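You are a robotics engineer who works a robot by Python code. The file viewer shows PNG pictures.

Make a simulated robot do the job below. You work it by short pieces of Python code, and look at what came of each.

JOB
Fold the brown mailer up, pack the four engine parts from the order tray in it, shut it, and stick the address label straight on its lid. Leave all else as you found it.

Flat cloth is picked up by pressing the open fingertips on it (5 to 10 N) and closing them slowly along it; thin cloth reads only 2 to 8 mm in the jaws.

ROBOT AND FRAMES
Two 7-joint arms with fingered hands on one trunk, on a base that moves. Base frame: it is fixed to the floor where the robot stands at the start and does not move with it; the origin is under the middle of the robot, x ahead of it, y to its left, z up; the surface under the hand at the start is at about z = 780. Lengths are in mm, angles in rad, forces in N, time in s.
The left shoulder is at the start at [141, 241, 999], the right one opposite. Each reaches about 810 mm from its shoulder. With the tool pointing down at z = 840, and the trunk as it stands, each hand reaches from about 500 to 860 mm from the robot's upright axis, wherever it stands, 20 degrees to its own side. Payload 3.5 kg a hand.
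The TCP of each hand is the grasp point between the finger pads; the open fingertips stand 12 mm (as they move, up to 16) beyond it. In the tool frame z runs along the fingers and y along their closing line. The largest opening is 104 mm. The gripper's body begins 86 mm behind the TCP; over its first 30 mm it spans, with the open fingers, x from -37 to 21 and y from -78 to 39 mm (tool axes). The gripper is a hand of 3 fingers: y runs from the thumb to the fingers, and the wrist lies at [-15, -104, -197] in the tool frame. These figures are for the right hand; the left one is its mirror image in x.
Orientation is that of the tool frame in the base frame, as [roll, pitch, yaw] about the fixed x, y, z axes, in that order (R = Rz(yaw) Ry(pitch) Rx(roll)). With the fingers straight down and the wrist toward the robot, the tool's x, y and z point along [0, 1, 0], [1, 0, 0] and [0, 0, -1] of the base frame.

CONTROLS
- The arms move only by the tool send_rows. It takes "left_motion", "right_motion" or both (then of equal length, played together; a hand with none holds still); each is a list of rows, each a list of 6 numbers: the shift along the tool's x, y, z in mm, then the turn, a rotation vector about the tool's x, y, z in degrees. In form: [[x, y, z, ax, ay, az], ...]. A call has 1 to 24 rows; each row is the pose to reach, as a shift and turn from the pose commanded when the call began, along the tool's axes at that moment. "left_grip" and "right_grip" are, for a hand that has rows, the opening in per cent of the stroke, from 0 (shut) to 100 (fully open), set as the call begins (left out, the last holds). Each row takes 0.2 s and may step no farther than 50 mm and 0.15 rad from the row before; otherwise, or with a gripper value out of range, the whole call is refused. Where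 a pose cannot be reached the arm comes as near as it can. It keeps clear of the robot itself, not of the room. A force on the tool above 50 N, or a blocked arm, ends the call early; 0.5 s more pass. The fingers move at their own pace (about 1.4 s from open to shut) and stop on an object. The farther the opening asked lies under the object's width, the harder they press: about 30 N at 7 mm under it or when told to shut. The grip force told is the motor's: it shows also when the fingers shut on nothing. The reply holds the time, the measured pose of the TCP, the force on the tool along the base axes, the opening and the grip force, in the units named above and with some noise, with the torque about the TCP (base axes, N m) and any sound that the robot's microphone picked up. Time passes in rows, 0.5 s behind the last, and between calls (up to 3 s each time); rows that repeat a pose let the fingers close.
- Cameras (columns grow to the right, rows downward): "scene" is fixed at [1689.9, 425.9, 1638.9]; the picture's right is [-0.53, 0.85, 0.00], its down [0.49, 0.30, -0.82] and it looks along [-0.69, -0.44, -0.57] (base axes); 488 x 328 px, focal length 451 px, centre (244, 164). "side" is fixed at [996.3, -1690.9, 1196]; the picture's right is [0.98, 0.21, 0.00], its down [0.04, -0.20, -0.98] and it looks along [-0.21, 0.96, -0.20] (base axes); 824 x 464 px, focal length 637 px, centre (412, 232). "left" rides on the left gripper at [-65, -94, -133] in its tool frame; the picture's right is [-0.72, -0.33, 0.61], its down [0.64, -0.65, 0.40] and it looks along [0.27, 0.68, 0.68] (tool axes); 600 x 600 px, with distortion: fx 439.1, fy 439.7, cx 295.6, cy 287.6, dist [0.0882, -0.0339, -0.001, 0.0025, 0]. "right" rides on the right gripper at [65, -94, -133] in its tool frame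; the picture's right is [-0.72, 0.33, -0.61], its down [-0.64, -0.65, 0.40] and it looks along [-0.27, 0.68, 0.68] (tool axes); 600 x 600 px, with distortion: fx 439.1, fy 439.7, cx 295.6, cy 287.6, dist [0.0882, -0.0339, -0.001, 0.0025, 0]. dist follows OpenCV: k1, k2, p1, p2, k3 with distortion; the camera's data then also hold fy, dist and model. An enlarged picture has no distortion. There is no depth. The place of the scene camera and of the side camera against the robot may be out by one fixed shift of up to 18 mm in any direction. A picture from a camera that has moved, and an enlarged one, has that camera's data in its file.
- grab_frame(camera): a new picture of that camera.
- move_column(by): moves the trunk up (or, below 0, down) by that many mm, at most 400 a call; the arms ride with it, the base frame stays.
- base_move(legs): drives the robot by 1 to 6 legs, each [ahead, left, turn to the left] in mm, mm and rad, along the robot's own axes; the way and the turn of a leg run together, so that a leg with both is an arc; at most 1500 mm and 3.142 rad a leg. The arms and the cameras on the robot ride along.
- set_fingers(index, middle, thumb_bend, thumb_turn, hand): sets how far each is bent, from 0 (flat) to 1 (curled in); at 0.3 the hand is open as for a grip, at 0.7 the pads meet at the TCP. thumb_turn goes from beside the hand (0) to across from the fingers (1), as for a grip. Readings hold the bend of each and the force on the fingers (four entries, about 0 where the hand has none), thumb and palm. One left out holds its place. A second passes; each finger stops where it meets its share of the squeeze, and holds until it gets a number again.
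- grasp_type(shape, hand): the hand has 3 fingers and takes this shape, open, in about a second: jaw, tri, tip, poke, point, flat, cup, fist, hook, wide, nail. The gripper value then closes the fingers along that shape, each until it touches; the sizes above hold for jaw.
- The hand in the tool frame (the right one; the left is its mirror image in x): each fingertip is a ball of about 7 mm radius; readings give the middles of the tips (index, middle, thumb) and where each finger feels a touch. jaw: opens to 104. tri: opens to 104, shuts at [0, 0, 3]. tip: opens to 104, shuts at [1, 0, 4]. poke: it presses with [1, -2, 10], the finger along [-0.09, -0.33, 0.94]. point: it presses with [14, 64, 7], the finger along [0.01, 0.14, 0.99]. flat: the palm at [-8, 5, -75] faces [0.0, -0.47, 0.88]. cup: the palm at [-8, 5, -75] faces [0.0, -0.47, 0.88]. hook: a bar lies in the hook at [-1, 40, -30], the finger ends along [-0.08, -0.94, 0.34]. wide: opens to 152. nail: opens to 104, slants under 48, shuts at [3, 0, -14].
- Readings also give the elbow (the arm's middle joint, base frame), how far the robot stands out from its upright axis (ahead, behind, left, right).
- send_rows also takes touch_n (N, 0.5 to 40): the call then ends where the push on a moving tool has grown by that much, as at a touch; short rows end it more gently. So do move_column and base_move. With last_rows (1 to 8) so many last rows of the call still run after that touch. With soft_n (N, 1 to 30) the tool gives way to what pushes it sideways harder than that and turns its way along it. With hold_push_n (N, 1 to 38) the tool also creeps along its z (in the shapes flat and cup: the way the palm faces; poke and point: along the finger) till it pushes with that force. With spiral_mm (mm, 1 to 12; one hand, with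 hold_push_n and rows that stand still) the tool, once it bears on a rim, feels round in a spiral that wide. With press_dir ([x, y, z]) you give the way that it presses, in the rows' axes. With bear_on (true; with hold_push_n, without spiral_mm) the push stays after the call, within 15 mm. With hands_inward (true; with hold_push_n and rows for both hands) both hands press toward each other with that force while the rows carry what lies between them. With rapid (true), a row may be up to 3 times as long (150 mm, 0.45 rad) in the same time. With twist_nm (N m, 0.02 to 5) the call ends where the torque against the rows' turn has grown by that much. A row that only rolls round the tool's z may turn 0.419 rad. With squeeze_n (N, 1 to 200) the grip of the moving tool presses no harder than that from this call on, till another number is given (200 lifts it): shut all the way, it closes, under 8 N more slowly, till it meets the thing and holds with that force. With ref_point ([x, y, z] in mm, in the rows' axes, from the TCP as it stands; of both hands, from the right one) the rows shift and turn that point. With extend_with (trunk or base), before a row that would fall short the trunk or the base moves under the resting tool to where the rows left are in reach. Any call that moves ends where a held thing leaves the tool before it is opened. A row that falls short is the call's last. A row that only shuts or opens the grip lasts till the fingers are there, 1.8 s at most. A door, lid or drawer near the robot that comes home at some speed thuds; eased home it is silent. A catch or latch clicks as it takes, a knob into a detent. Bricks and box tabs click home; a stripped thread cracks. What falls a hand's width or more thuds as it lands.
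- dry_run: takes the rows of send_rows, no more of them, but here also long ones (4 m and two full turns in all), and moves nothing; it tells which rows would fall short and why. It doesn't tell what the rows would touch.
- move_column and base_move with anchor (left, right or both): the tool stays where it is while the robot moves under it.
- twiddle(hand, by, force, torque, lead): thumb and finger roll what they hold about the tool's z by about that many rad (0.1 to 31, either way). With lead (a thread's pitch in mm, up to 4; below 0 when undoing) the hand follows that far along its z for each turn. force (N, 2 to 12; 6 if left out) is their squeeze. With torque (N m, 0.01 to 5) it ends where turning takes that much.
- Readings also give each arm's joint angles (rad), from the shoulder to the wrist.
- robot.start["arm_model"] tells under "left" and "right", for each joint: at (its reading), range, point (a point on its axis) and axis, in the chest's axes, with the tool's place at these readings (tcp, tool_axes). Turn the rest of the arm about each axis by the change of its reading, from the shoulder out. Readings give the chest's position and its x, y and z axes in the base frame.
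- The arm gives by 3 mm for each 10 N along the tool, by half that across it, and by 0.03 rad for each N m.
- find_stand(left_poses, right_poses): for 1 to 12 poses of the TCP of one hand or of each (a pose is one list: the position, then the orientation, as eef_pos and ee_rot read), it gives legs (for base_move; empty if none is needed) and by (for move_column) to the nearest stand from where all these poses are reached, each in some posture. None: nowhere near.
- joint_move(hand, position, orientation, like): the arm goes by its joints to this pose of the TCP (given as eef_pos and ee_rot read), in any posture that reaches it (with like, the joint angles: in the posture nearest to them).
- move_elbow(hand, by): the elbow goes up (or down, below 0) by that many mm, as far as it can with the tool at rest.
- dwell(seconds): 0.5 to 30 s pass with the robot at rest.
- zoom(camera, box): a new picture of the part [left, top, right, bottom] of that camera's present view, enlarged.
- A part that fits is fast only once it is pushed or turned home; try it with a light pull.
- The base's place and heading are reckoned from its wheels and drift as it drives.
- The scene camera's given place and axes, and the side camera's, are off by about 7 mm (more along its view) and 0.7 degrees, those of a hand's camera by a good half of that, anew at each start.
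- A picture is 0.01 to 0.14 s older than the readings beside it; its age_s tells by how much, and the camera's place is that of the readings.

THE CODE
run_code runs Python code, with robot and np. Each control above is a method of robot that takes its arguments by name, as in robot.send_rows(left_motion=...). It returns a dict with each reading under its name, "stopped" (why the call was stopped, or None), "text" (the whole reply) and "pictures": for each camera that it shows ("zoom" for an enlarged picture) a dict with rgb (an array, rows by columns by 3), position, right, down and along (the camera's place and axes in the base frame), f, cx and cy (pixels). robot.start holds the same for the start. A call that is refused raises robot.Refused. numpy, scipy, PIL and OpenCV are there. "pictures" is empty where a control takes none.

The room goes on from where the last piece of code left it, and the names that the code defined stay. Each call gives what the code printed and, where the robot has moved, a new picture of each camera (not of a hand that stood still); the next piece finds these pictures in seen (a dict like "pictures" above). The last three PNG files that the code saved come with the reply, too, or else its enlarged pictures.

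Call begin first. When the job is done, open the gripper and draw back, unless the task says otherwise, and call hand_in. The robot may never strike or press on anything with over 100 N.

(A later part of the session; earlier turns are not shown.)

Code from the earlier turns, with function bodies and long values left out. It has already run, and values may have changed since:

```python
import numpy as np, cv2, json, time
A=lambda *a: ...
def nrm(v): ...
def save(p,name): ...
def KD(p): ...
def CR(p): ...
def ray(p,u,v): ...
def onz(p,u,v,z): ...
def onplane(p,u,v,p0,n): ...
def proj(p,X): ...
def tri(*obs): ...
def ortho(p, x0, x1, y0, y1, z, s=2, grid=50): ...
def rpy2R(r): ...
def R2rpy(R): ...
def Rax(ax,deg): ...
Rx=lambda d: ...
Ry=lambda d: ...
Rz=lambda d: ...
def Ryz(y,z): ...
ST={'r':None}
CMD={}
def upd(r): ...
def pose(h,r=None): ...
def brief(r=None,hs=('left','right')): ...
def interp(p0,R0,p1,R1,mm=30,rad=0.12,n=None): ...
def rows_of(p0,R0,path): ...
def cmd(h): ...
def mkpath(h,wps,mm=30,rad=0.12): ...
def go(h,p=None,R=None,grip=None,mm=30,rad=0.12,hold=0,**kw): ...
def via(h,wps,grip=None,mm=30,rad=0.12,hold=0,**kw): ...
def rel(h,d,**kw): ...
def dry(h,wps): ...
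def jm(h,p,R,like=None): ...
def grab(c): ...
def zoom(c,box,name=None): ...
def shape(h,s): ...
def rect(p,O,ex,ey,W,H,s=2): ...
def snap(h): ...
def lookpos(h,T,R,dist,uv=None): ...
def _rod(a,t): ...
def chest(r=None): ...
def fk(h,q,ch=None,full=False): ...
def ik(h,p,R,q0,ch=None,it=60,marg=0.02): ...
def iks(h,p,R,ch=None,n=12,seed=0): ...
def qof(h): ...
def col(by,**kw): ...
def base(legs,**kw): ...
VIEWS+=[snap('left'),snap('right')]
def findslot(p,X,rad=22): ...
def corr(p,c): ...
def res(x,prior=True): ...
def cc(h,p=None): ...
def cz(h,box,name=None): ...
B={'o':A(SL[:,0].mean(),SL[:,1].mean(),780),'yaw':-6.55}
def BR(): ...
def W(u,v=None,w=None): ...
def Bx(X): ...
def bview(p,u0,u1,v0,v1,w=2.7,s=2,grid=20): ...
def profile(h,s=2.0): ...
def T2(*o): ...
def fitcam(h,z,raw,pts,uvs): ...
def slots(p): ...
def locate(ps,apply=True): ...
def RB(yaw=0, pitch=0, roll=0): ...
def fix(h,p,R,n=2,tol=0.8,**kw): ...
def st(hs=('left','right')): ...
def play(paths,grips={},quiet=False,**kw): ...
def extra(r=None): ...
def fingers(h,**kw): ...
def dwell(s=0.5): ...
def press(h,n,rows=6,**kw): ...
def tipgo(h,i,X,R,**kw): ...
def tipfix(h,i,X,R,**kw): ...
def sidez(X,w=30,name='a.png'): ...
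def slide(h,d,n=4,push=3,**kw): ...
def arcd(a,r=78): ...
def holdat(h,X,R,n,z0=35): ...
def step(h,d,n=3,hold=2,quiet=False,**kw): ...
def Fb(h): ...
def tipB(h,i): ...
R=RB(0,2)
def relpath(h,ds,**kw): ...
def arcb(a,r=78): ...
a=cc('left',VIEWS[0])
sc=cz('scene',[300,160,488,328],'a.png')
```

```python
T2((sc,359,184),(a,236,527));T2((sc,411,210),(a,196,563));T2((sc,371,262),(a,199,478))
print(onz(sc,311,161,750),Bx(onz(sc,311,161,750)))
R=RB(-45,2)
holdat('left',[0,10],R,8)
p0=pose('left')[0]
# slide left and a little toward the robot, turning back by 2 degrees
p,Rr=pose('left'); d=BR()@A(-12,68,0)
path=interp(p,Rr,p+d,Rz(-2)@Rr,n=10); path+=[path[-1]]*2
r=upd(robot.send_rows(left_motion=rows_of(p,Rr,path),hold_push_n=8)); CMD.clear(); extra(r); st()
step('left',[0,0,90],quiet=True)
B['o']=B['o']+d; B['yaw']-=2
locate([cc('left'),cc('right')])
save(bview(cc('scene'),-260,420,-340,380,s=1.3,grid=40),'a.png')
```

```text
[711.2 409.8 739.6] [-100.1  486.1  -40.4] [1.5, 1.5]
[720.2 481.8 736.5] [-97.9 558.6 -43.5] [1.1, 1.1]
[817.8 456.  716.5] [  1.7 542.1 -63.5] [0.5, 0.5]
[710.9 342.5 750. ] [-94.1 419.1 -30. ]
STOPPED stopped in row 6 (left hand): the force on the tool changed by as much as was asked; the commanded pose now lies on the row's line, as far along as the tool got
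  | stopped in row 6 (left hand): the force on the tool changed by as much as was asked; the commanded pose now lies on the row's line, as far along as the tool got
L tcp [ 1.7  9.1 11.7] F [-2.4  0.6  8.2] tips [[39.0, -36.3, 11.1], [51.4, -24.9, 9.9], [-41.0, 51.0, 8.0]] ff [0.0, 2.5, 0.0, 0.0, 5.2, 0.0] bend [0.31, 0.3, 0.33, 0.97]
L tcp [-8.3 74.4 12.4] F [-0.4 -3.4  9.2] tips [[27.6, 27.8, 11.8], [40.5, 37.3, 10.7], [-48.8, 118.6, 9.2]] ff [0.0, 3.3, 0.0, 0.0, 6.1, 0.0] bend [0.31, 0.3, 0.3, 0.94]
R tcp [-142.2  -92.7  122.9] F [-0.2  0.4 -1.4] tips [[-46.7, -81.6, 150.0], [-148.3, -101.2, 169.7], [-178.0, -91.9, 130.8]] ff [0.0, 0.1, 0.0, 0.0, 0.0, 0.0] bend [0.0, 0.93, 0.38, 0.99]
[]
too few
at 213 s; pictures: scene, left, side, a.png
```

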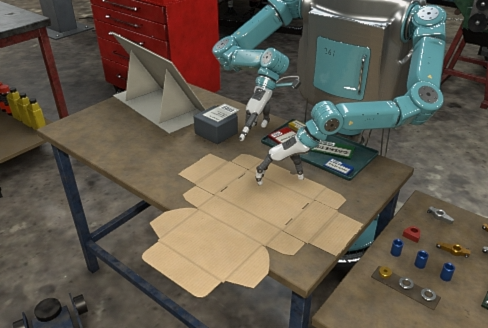

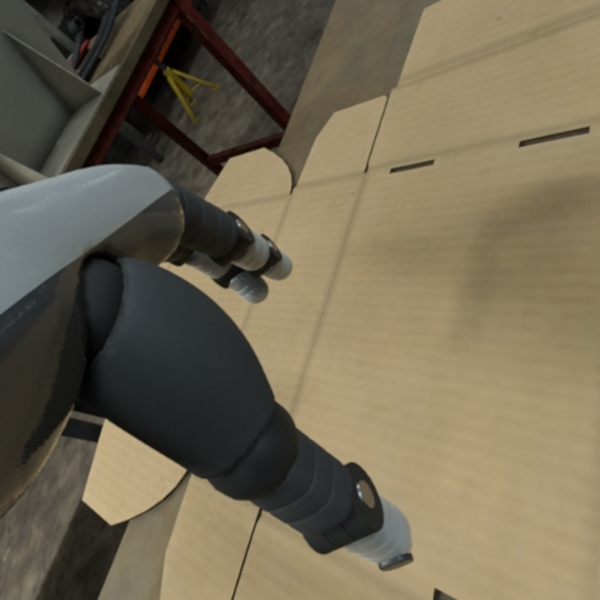

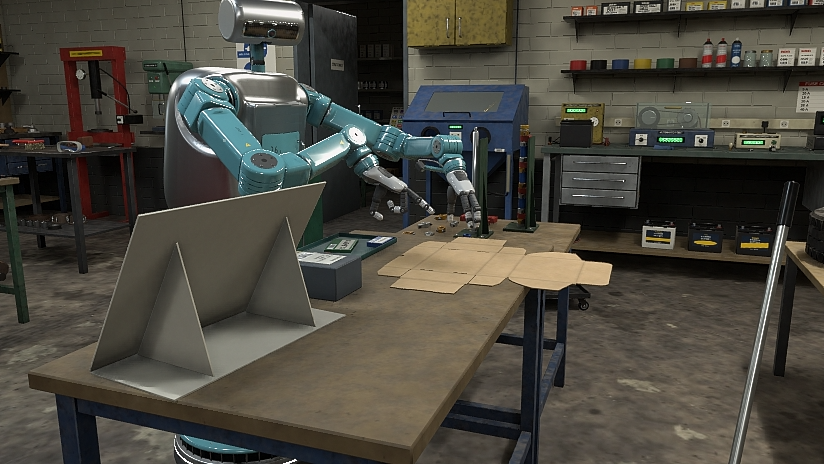

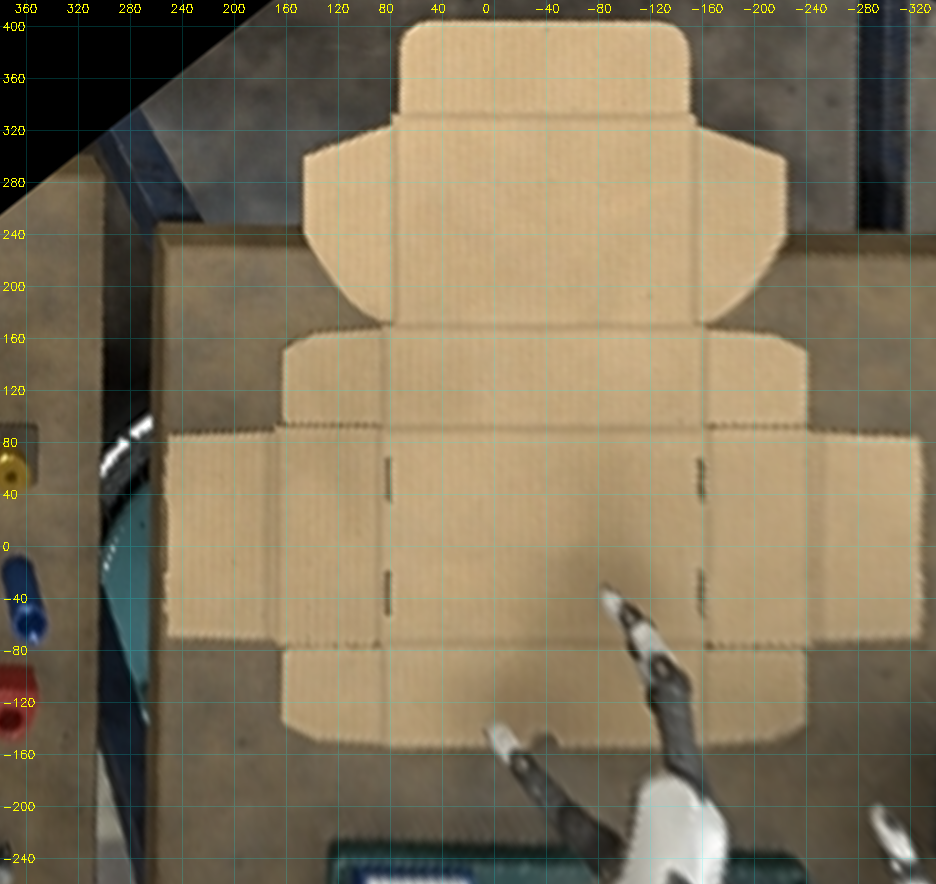

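```python
B['o']=W(8,-39,0)
locate([cc('left'),cc('right')])
go('left',W(-40,170,150),RB(-20),quiet=True)
shape('right','point'); dwell(1.5); print(ST['r']['right_fingertips'])
R=RB(10,0)
tipgo('right',0,W(66,-305,120),R,quiet=True); tipgo('right',0,W(66,-305,30),R,quiet=True); tipfix('right',0,W(66,-305,22),R)
tipgo('right',0,W(66,-305,2),R,touch_n=2,mm=3,quiet=True); st(('right',))
slide('right',[0,56,0],n=12,push=2)
step('right',[0,-10,60],quiet=True)
B['o']=W(0,45,0)
locate([cc('left'),cc('right')])
save(bview(cc('scene'),-260,420,-340,380,s=1.3,grid=40),'a.png')
```

```text
[(2, [42.5, -121.8]), (3, [-44.6, -121.0]), (2, [43.1, -120.7]), (3, [-44.0, -119.9])]
blank [763.2, -55.31, -7.87] rms 0.44
[[13.6, 63.0, 0.3], [-9.3, -7.1, -56.6], [17.4, 30.9, -26.7]]
STOPPED stopped in row 7 (right hand): the force on the tool changed by as much as was asked; the commanded pose now lies on the row's line, as far along as the tool got
  | stopped in row 7 (right hand): the force on the tool changed by as much as was asked; the commanded pose now lies on the row's line, as far along as the tool got
R tcp [   4.5 -329.     4.9] F [-0.3 -0.   0.5] tips [[64.4, -305.2, 5.0], [-1.5, -339.0, 61.5], [31.8, -306.6, 31.7]] ff [1.2, 0.1, 0.1, 0.0, 0.0, 0.0] bend [0.29, 1.0, 1.0, 0.87]
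R tcp [   3.3 -272.     5.3] F [ 0.  -1.7  1.3] tips [[63.3, -248.3, 5.4], [-2.6, -282.2, 61.9], [30.8, -249.7, 32.2]] ff [1.9, 0.0, 0.0, 0.0, 0.0, 0.0] bend [0.29, 1.0, 1.0, 0.87]
[(0, [36.1, 118.2]), (1, [-50.8, 116.6]), (2, [40.7, -122.0])]
blank [763.99, -12.71, -6.77] rms 0.11
at 233 s; pictures: scene, right, left, side, a.png
```

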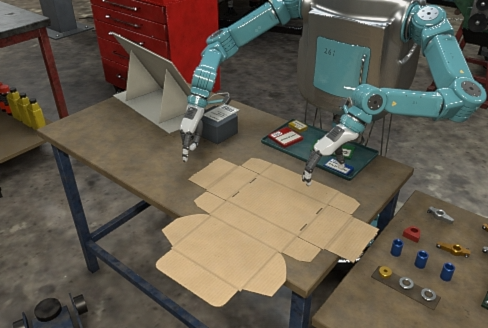

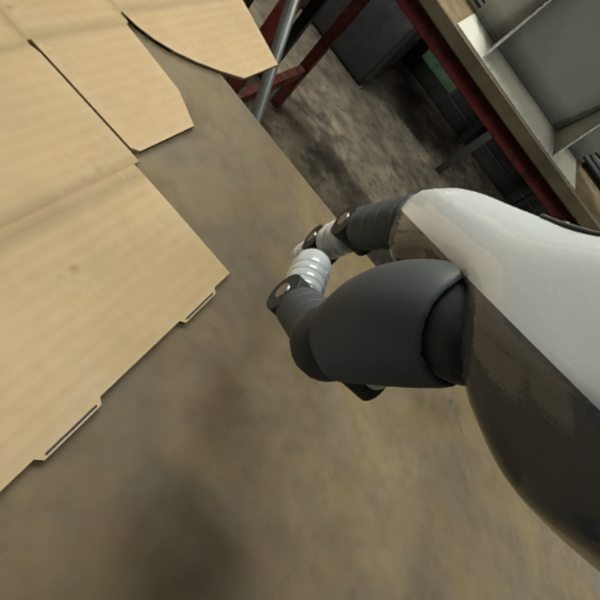

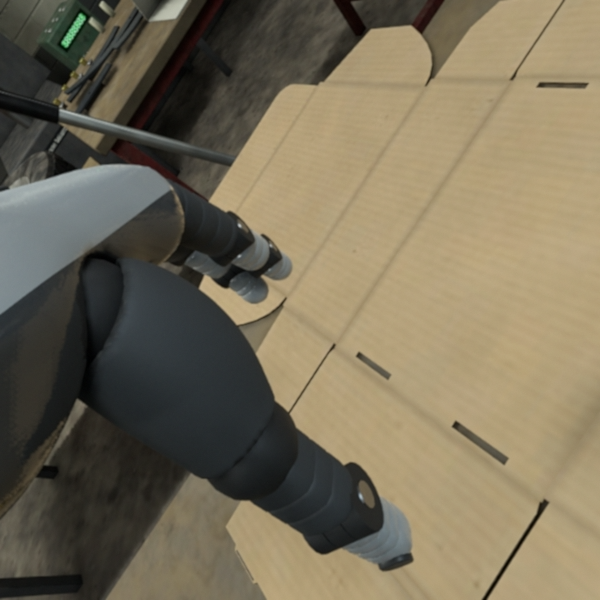

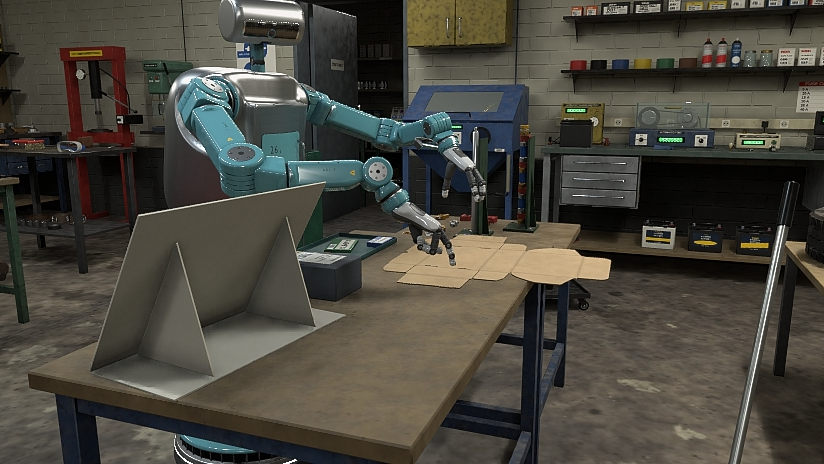

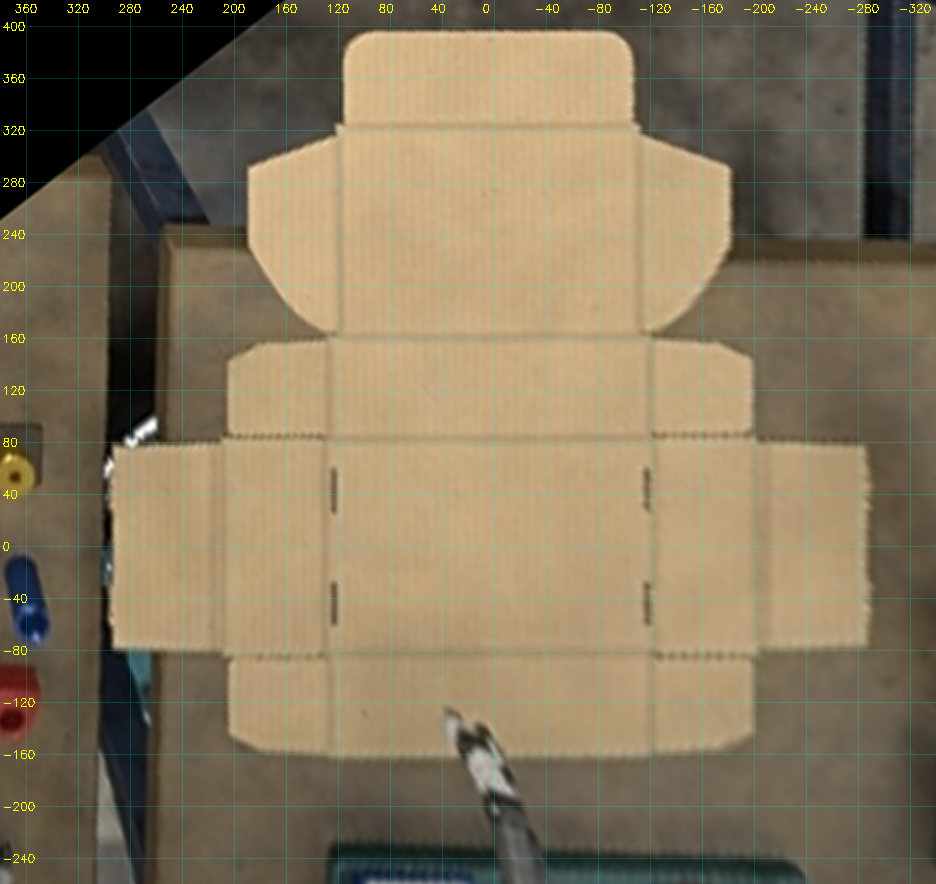

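```python
go('right',W(-170,-120,140),RB(0,15),quiet=True)
go('left',W(-90,270,130),RB(-10,15),quiet=True)
def shelf(h):
    shape(h,'nail'); go(h,grip=45,hold=8,quiet=True)
    for i in range(5):
        r=fingers(h,index=0.0,middle=0.0)
        if max(r[h+'_bend'][:2])<0.03: break
    print(h,r[h+'_fingertips'],r[h+'_bend'])
shelf('left'); shelf('right')
R=RB(-10,15)
tipgo('left',2,W(-100,280,40),R,quiet=True); tipfix('left',2,W(-100,280,20),R)
tipgo('left',2,W(-100,280,-8),R,mm=6,touch_n=3)
z=cz('left',[200,300,500,600],'a.png')
```

```text
left [[-12.2, 95.6, -25.0], [10.9, 105.5, -19.7], [-0.8, -31.3, -12.8]] [0.0, 0.0, 0.38, 1.0]
right [[11.6, 96.0, -25.3], [-10.7, 103.9, -16.7], [1.0, -31.7, -13.9]] [0.01, 0.01, 0.39, 1.0]
L tcp [-66.9 275.5 -10.9] F [-0.1 -0.6  0.1] tips [[15.8, 248.7, 37.7], [30.4, 269.7, 35.3], [-100.1, 280.3, -6.6]] ff [0.0, 0.0, 0.0, 0.1, 0.0, 0.0] bend [0.0, 0.0, 0.38, 1.0]
at 260 s; pictures: scene, right, left, side, a.png
```

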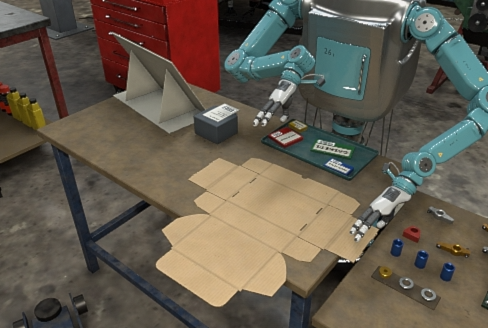

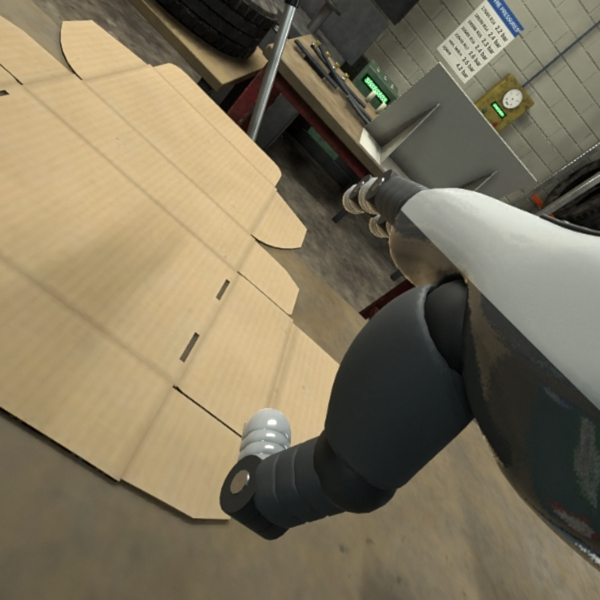

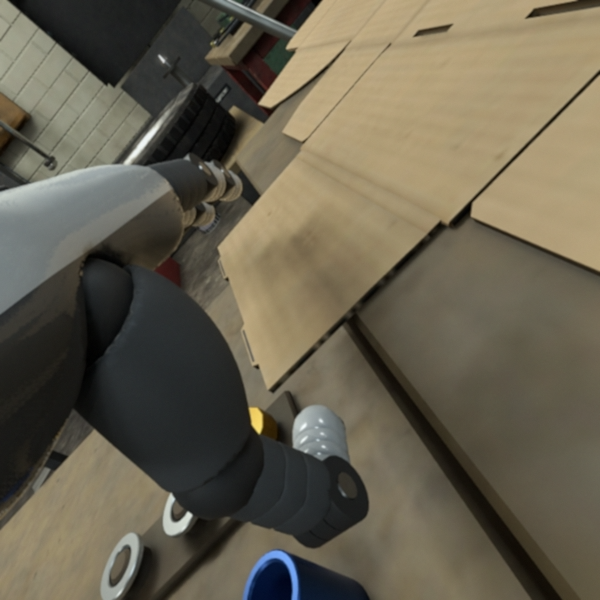

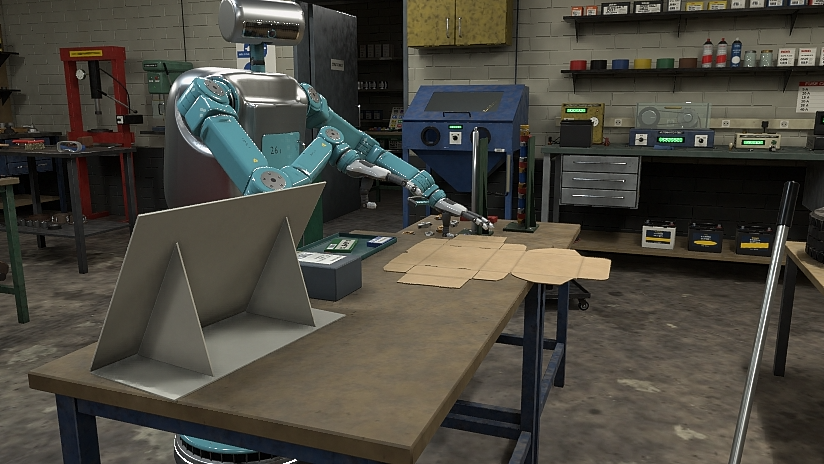

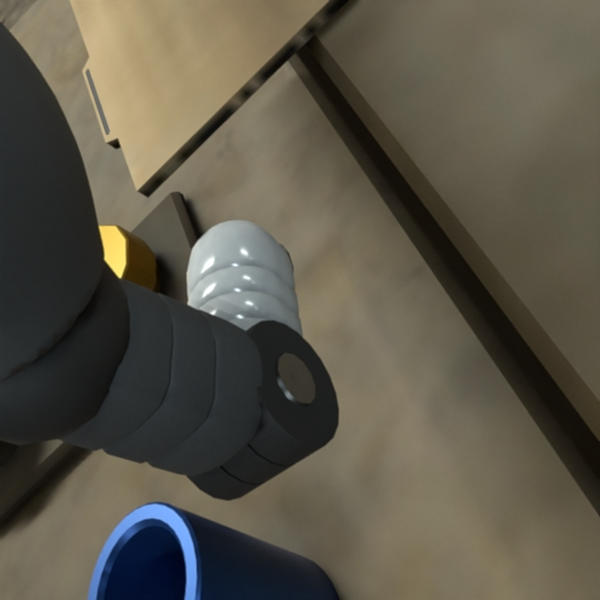

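```python
p=cc('left'); print('edge',Bx(onz(p,358,316,780)),'corner',Bx(onz(p,270,388,782.7)))
R=RB(-10,15)
tipgo('left',2,W(-98,274,-15),R,mm=5,touch_n=3)
tipgo('left',2,W(-66,272,-15),R,mm=6,touch_n=3)
tipgo('left',2,W(-66,271,12),R,mm=5)
tipgo('left',2,W(-66,260,45),R,mm=6)
tipgo('left',2,W(-66,250,85),R,mm=8)
z=cz('side',[360,190,630,340],'a.png')
```

```text
edge [-81.5 247.8   0. ] corner [-77.4 287.8   2.7]
L tcp [-65.4 270.  -18.3] F [ 0.3  0.2 -0.9] tips [[17.2, 243.2, 30.5], [31.8, 264.2, 28.1], [-98.6, 274.8, -14.0]] ff [0.1, 0.1, 0.0, 0.1, 0.0, 0.0] bend [0.0, 0.0, 0.38, 1.0]
L tcp [-32.7 268.  -19.6] F [-0.2 -0.2  0.4] tips [[49.9, 241.3, 29.0], [64.6, 262.2, 26.6], [-65.9, 272.8, -15.3]] ff [0.1, 0.0, 0.1, 0.0, 0.0, 0.0] bend [0.0, 0.0, 0.38, 1.0]
L tcp [-33.1 265.8   7.6] F [ 0.4 -0.8 -0.5] tips [[49.5, 239.0, 56.4], [64.1, 260.0, 54.0], [-66.3, 270.5, 11.9]] ff [0.1, 0.1, 0.1, 0.1, 0.4, 0.0] bend [0.0, 0.0, 0.38, 1.0]
L tcp [-31.7 255.3  41.1] F [-0.2  0.5  0. ] tips [[50.9, 228.5, 89.9], [65.5, 249.5, 87.5], [-64.9, 260.0, 45.4]] ff [0.0, 0.0, 0.0, 0.0, 0.5, 0.0] bend [0.0, 0.0, 0.38, 1.0]
L tcp [-32.5 245.4  81. ] F [ 0.4  0.  -0.9] tips [[50.1, 218.7, 129.8], [64.8, 239.6, 127.4], [-65.7, 250.2, 85.3]] ff [0.0, 0.0, 0.0, 0.0, 0.4, 0.1] bend [0.0, 0.0, 0.38, 1.0]
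at 268 s; pictures: scene, left, side, a.png
```

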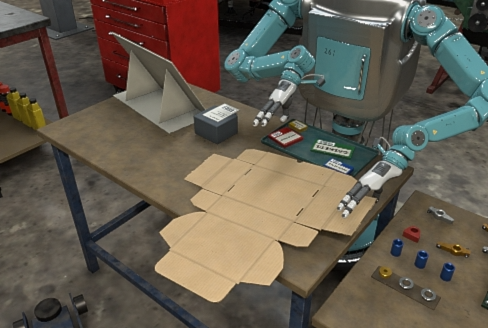

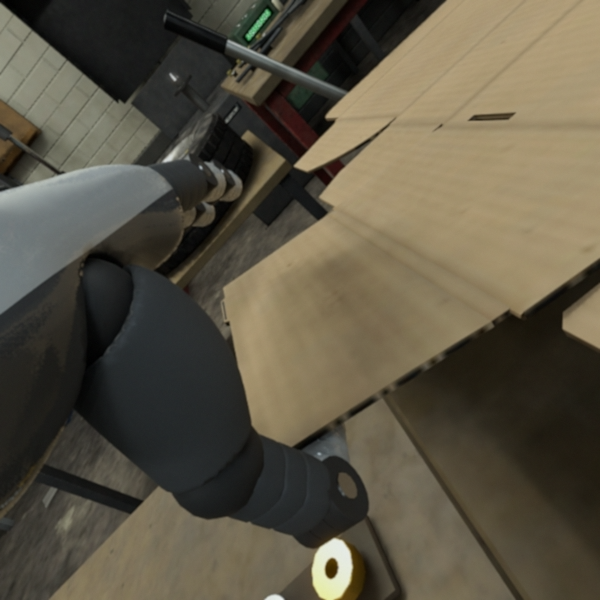

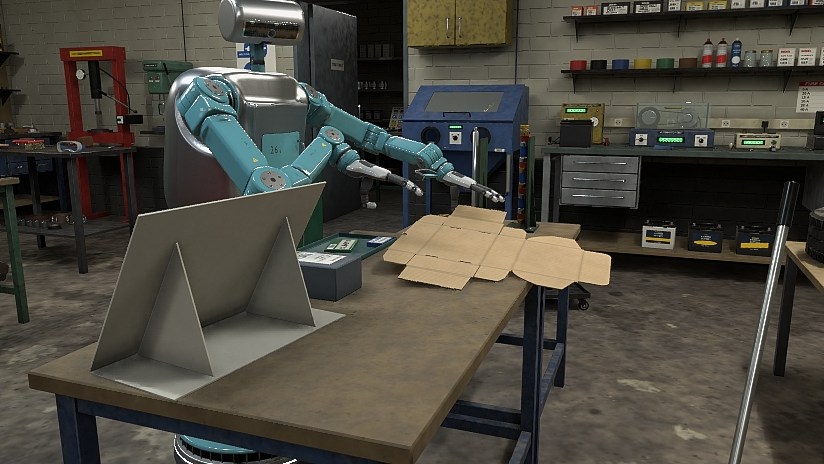

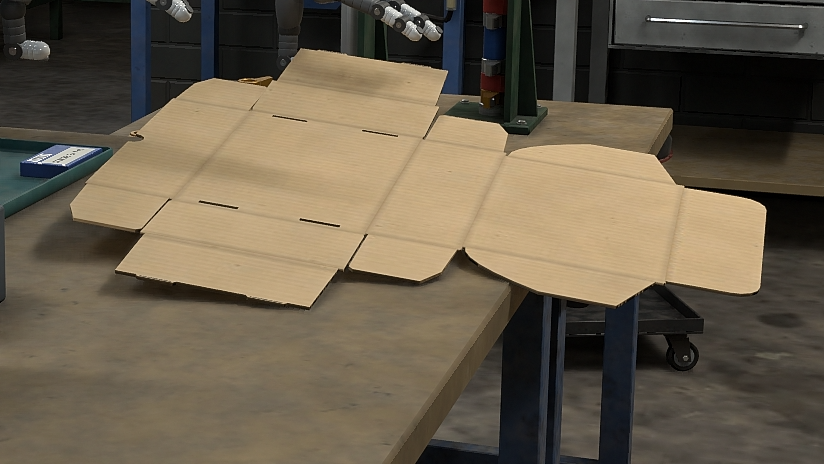

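```python
sd=z; sc=cz('scene',[170,120,390,270],'a.png'); pr=cc('right'); save(pr,'b.png')
```

```text
at 268 s; pictures: a.png, b.png
```

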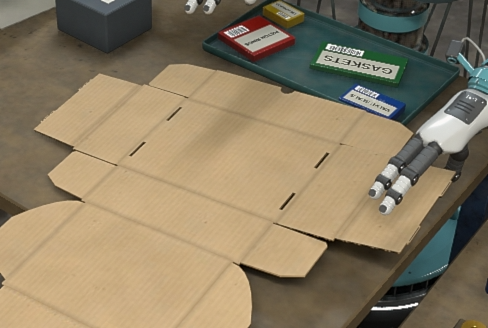

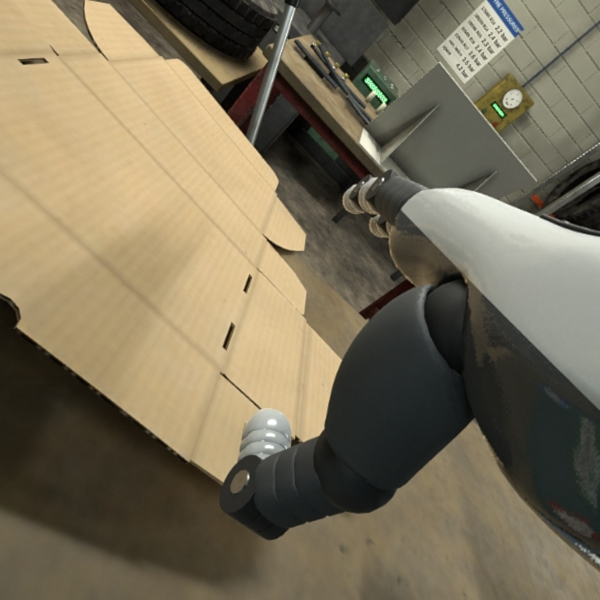

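```python
e1=T2((pr,190,462),(sd,86,183)); e2=T2((pr,17,327),(sd,130,141)); e3=T2((pr,221,373),(sd,168,198))
R=RB(0,17)
tipgo('right',2,W(-185,-45,70),R,quiet=True); tipfix('right',2,W(-182,-45,50),R)
tipgo('right',2,W(-182,-45,26),R,mm=5,touch_n=3)
z=sidez(W(-130,-45,40),50)
```

```text
[ 595.3 -133.6  824.7] [-153.3 -140.    44.7] [0.3, 0.3]
[607.4 -22.5 838.2] [-154.4  -28.2   58.2] [1.0, 1.0]
[ 668.8 -140.8  817.2] [ -79.4 -138.4   37.2] [0.3, 0.3]
R tcp [-146.8  -46.2   23. ] F [-0.6  0.3  0. ] tips [[-62.4, -34.3, 75.3], [-51.4, -56.7, 73.5], [-181.2, -45.3, 27.0]] ff [0.1, 0.0, 0.0, 0.0, 0.1, 0.0] bend [0.01, 0.0, 0.39, 1.0]
at 272 s; pictures: scene, right, side, a.png
```

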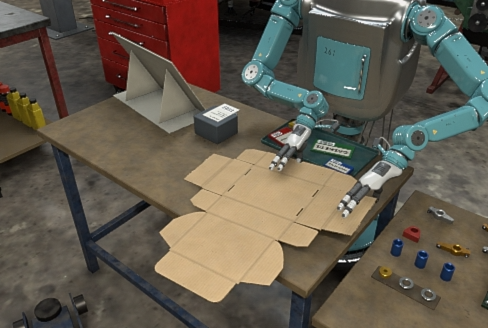

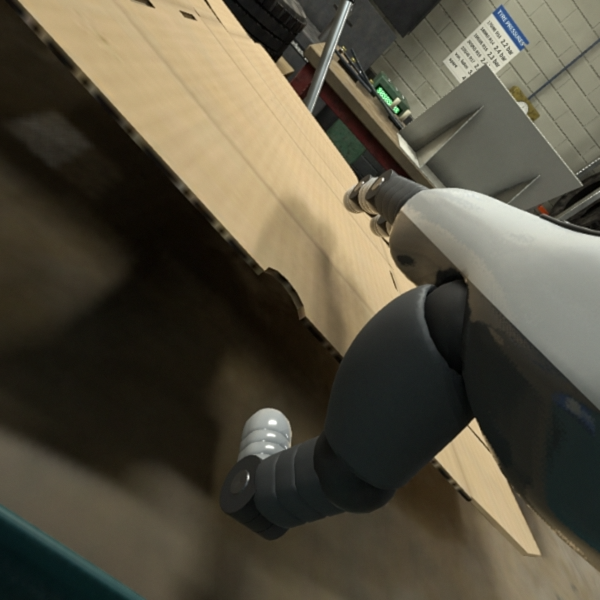

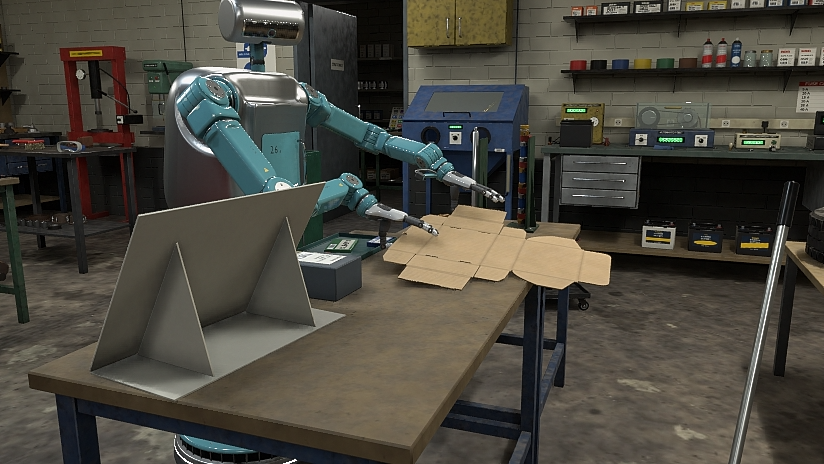

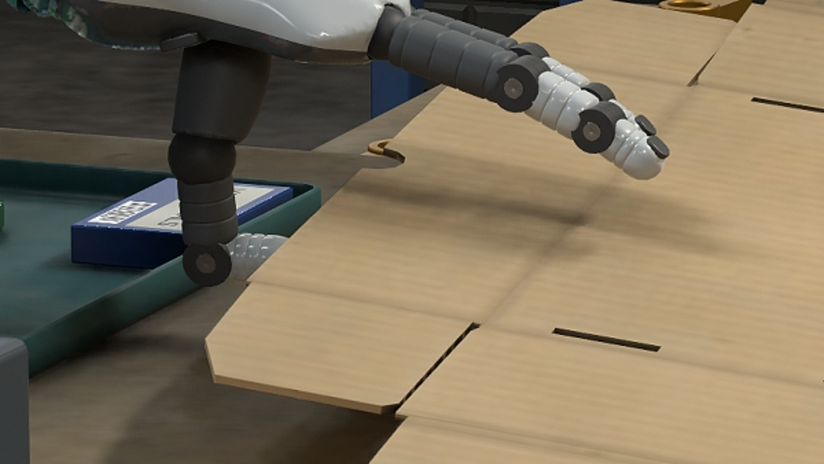

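```python
Rr=RB(0,17); Rl=RB(-10,15)
tipgo('right',2,W(-146,-55,27),Rr,mm=6,touch_n=3)
def tp(h,i,X,R): return (A(X)-R@A(ST['r'][h+'_fingertips'][i]),R)
play({'left':mkpath('left',[tp('left',2,W(-66,258,40),Rl)],mm=6)})
play({'left':mkpath('left',[tp('left',2,W(-68,268,12),Rl)],mm=4),'right':mkpath('right',[tp('right',2,W(-146,-55,16),Rr)],mm=1.5)})
z=sidez(W(-60,0,20),90,'a.png')
```

```text
R tcp [-111.5  -55.6   24.9] F [ 0.1 -0.9 -0.4] tips [[-27.2, -43.6, 77.2], [-16.2, -66.0, 75.4], [-145.9, -54.7, 28.9]] ff [0.0, 0.1, 0.0, 0.1, 0.0, 0.0] bend [0.01, 0.0, 0.39, 1.0]
L tcp [-32.2 253.   37.3] F [0.2 0.3 0.3] tips [[50.5, 226.2, 85.9], [65.1, 247.2, 83.5], [-65.4, 257.8, 41.6]] ff [0.0, 0.0, 0.0, 0.0, 0.2, 0.1] bend [0.0, 0.0, 0.38, 1.0]
L tcp [-34.1 262.    8. ] F [ 1.2  1.  -0.2] tips [[48.5, 234.9, 56.5], [63.2, 255.9, 54.1], [-67.3, 266.8, 12.4]] ff [0.1, 0.1, 0.0, 0.0, 0.1, 0.1] bend [0.0, 0.0, 0.38, 1.0]
R tcp [-109.7  -56.3   13.1] F [ 1.2  0.2 -0.2] tips [[-25.5, -44.4, 65.6], [-14.5, -66.8, 63.8], [-144.1, -55.4, 17.0]] ff [0.0, 0.1, 0.0, 0.0, 0.4, 0.1] bend [0.01, 0.0, 0.39, 1.0]
at 278 s; pictures: scene, right, left, side, a.png
```

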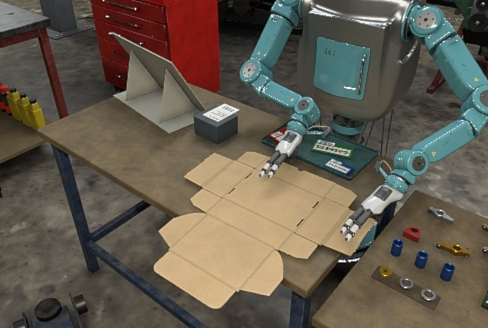

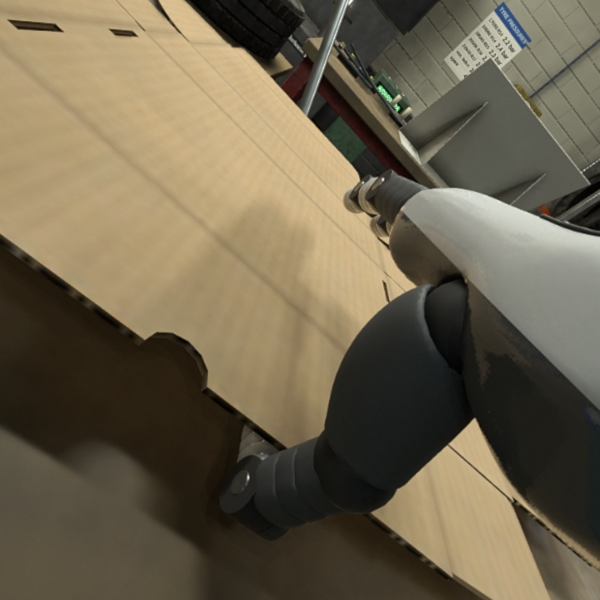

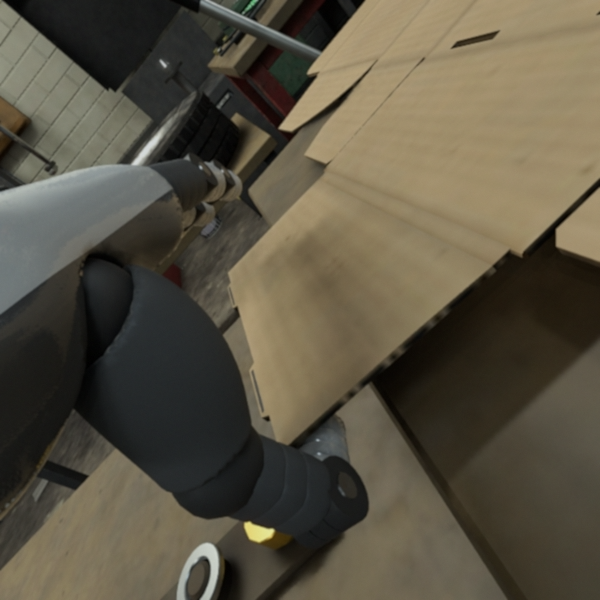

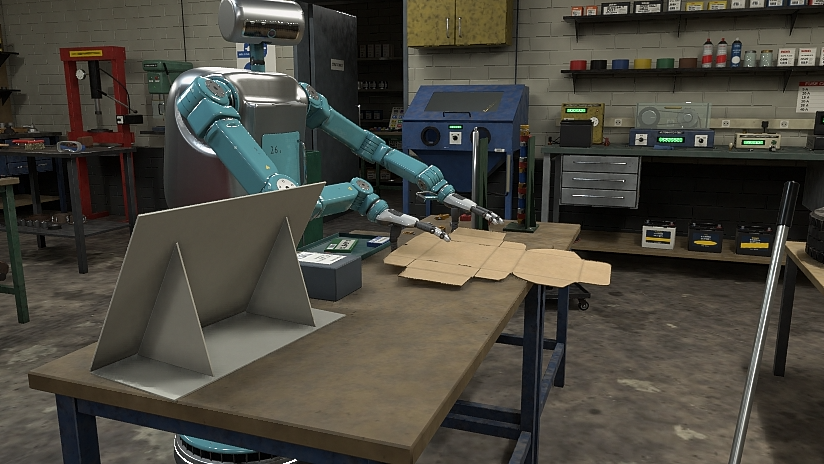

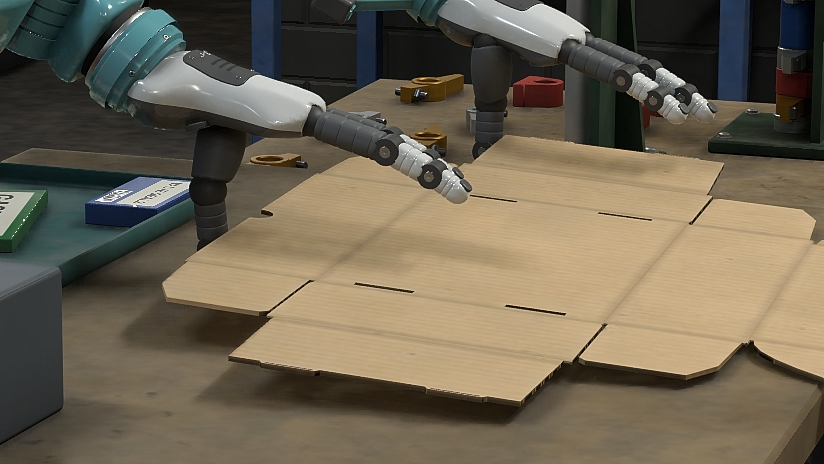

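```python
via('left',[tp('left',2,W(-72,280,2),Rl),tp('left',2,W(-105,290,0),Rl)],mm=5)
go('left',W(-70,250,130),RB(-25,5),quiet=True)
shape('left','jaw'); go('left',grip=15,hold=8,quiet=True)
go('left',W(10,55,90),RB(-50,0),quiet=True); fix('left',W(10,55,50),RB(-50,0))
go('left',W(10,55,5),touch_n=6,mm=4,quiet=True); press('left',14); st(('right',))
z=sidez(W(-60,0,20),90,'a.png')
```

```text
L tcp [-72.5 285.7  -2.7] F [ 0.  -0.3  0.1] tips [[10.1, 258.8, 46.0], [24.8, 279.8, 43.6], [-105.7, 290.4, 1.6]] ff [0.0, 0.1, 0.1, 0.0, 0.0, 0.0] bend [0.0, 0.0, 0.38, 1.0]
STOPPED stopped in row 11 (left hand): the force on the tool changed by as much as was asked; the commanded pose now lies on the row's line, as far along as the tool got
  | stopped in row 11 (left hand): the force on the tool changed by as much as was asked; the commanded pose now lies on the row's line, as far along as the tool got
L tcp [13.  56.5 15.3] F [-2.3  1.1 11.4] tips [[16.7, 42.3, 10.8], [31.5, 51.4, 12.4], [2.6, 69.8, 12.5]] ff [5.2, 0.0, 0.0, 0.0, 6.4, 0.0] bend [0.64, 0.65, 0.64, 1.0]
R tcp [-111.9  -56.4   10.4] F [ 0.2 -0.3 -5.1] tips [[-27.8, -44.5, 63.0], [-16.8, -66.8, 61.3], [-146.5, -55.1, 14.3]] ff [0.0, 0.0, 0.0, 0.0, 4.1, 0.0] bend [0.01, 0.0, 0.38, 1.0]
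at 294 s; pictures: scene, left, side, a.png
```

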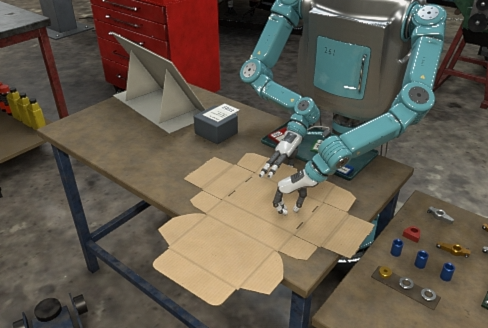

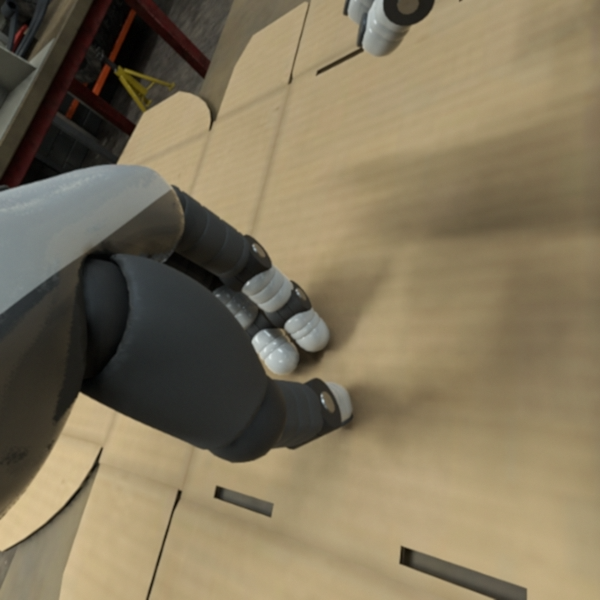

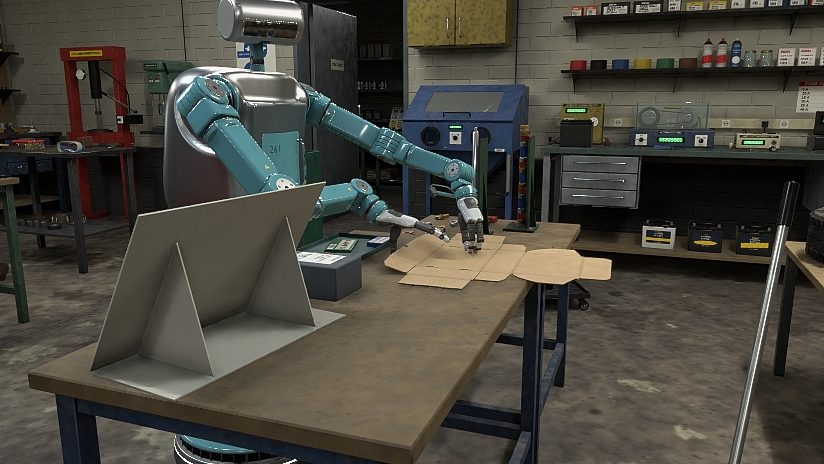

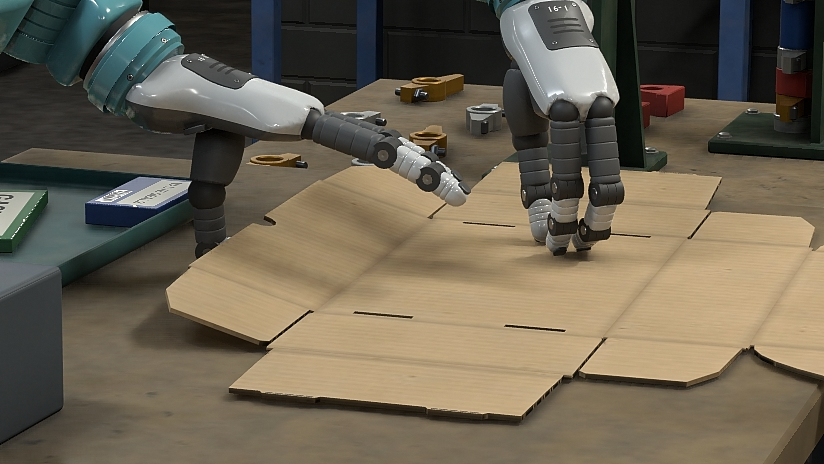

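```python
lib4=r'''
HZ=1.35
def hinge(p,ax,deg):
    T=np.eye(4);T[:3,:3]=Rax(ax,deg);T[:3,3]=A(p)-T[:3,:3]@A(p);return T
ANG=dict(F=0,K=0,FL=0,FR=0,KL=0,KR=0,SL=0,SR=0,IL=0,IR=0,LID=0,DL=0,DR=0,TK=0)
def model(**kw):
    a=dict(ANG);a.update(kw);P={}
    def add(n,T,poly): P[n]=(np.c_[np.array(poly,float),np.full(len(poly),HZ),np.ones(len(poly))]@T.T)[:,:3]
    I=np.eye(4)
    add('base',I,[(-82,-127.5),(82,-127.5),(82,127.5),(-82,127.5)])
    TF=hinge((-82,0,HZ),(0,1,0),a['F']);TK=hinge((82,0,HZ),(0,-1,0),a['K'])
    add('F',TF,[(-82,-124.5),(-160,-124.5),(-160,-11),(-149,0),(-160,11),(-160,124.5),(-82,124.5)])
    add('K',TK,[(82,-124.5),(160,-124.5),(160,124.5),(82,124.5)])
    TL=TK@hinge((160,0,HZ),(0,-1,0),a['LID'])
    add('LID',TL,[(160,-115.5),(322,-115.5),(322,115.5),(160,115.5)])
    add('TK',TL@hinge((322,0,HZ),(0,-1,0),a['TK']),[(322,-110),(378,-110),(391,-104),(396,-92),(396,92),(391,104),(378,110),(322,110)])
    for n,s in(('L',1),('R',-1)):
        ear=[(85,124.5),(85,198),(88,201),(142,201),(154,177),(158,124.5)]
        add('F'+n,TF@hinge((0,s*124.5,HZ),(s,0,0),a['F'+n]),[(-u,s*v) for u,v in ear])
        add('K'+n,TK@hinge((0,s*124.5,HZ),(s,0,0),a['K'+n]),[(u,s*v) for u,v in ear])
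        TS=hinge((0,s*127.5,HZ),(s,0,0),a['S'+n]);add('S'+n,TS,[(-84,s*127.5),(-84,s*205),(84,s*205),(84,s*127.5)])
        TI=TS@hinge((0,s*205,HZ),(s,0,0),a['I'+n]/2)@hinge((0,s*212,HZ),(s,0,0),a['I'+n]/2)
        add('I'+n,TI,[(-80,s*212),(-77,s*288.5),(77,s*288.5),(80,s*212)])
        add('D'+n,TL@hinge((0,s*115.5,HZ),(s,0,0),a['D'+n]),[(u,s*v) for u,v in[(162,115.5),(163,127),(172,142),(186,155),(208,171),(233,185),(292,185),(316,115.5)]])
        for sg in(1,-1): add('slot'+n+str(sg),I,[(sg*26.5,s*120),(sg*60.5,s*120)])
    return P
def overlay(p,name=None,only=None,sc=1,**kw):
    im=np.ascontiguousarray(np.array(p['rgb']).astype(np.uint8))
    if sc!=1: im=cv2.resize(im,None,fx=sc,fy=sc,interpolation=cv2.INTER_CUBIC)
    for n,poly in model(**kw).items():
        if only and n not in only: continue
        X=W(poly); Y=np.concatenate([np.linspace(X[i],X[(i+1)%len(X)],8) for i in range(len(X))])
        if ((Y-A(p['position']))@A(p['along'])).min()<15: continue
        uv=(proj(p,Y)+.5)*sc-.5
        if np.abs(uv).max()>5000: continue
        cv2.polylines(im,[np.round(uv*8).astype(np.int32)],True,(255,0,60),1,cv2.LINE_AA,3)
    if name: save(im,name)
    return im
def solve_ang(p,uv,panel,idx,key,**kw):
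    best=min(((np.linalg.norm(proj(p,W(model(**{**kw,key:t})[panel][idx]))[0]-A(uv)),t) for t in np.arange(-20,185,0.5)))
    print(key,'=',best[1],'px err',round(best[0],1)); return best[1]
'''
open('lib4.py','w').write(lib4); exec(lib4)
B['o']=W(0,-12,0)
locate([cc('left'),cc('right')])
press('left',25)
def wallpt(th,rho=64,off=9.7):
    t=np.radians(th); return A(-82-rho*np.cos(t)-off*np.sin(t), HZ+rho*np.sin(t)-off*np.cos(t))
print(tipB('right',2),wallpt(20))
Rr=RB(0,17); vv=tipB('right',2)[1]
for th in (30,40,50,60,75,90):
    c=wallpt(th); tipgo('right',2,W(c[0],vv,c[1]),Rr,mm=4,hold=3,quiet=True); print(th,Fb('right'),ST['r']['right_finger forces'][4],tipB('right',2))
sd=cz('side',[360,190,560,303]); overlay(sd,'a.png',F=90)
```

```text
[(0, [46.5, 121.3]), (1, [-40.0, 119.8]), (0, [45.9, 121.2]), (1, [-39.2, 120.0])]
blank [767.77, -24.63, -5.9] rms 0.43
L tcp [10.2 66.2 14.1] F [-6.7  3.  25.2] tips [[13.6, 52.0, 9.6], [28.1, 62.2, 9.5], [-0.8, 79.1, 11.5]] ff [7.2, 0.5, 0.1, 0.0, 17.9, 0.0] bend [0.65, 0.64, 0.63, 1.0]
[-153.5  -41.7   14.8] [-145.5   14.1]
30 [-3.1 -1.4 -3.2] 4.8 [-144.4  -44.9   24.8]
40 [-4.6 -2.5 -2. ] 4.8 [-138.2  -43.9   34.1]
50 [-2.6 -1.8 -3. ] 4.6 [-132.1  -43.7   43.2]
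60 [-3.  -1.8 -4. ] 4.5 [-123.3  -42.3   52.6]
75 [-2.5 -0.1 -2.3] 3.3 [-109.8  -42.7   61.9]
90 [-2.9 -1.3 -2.2] 3.7 [-93. -41.  68.]
at 307 s; pictures: scene, right, left, side, a.png
```

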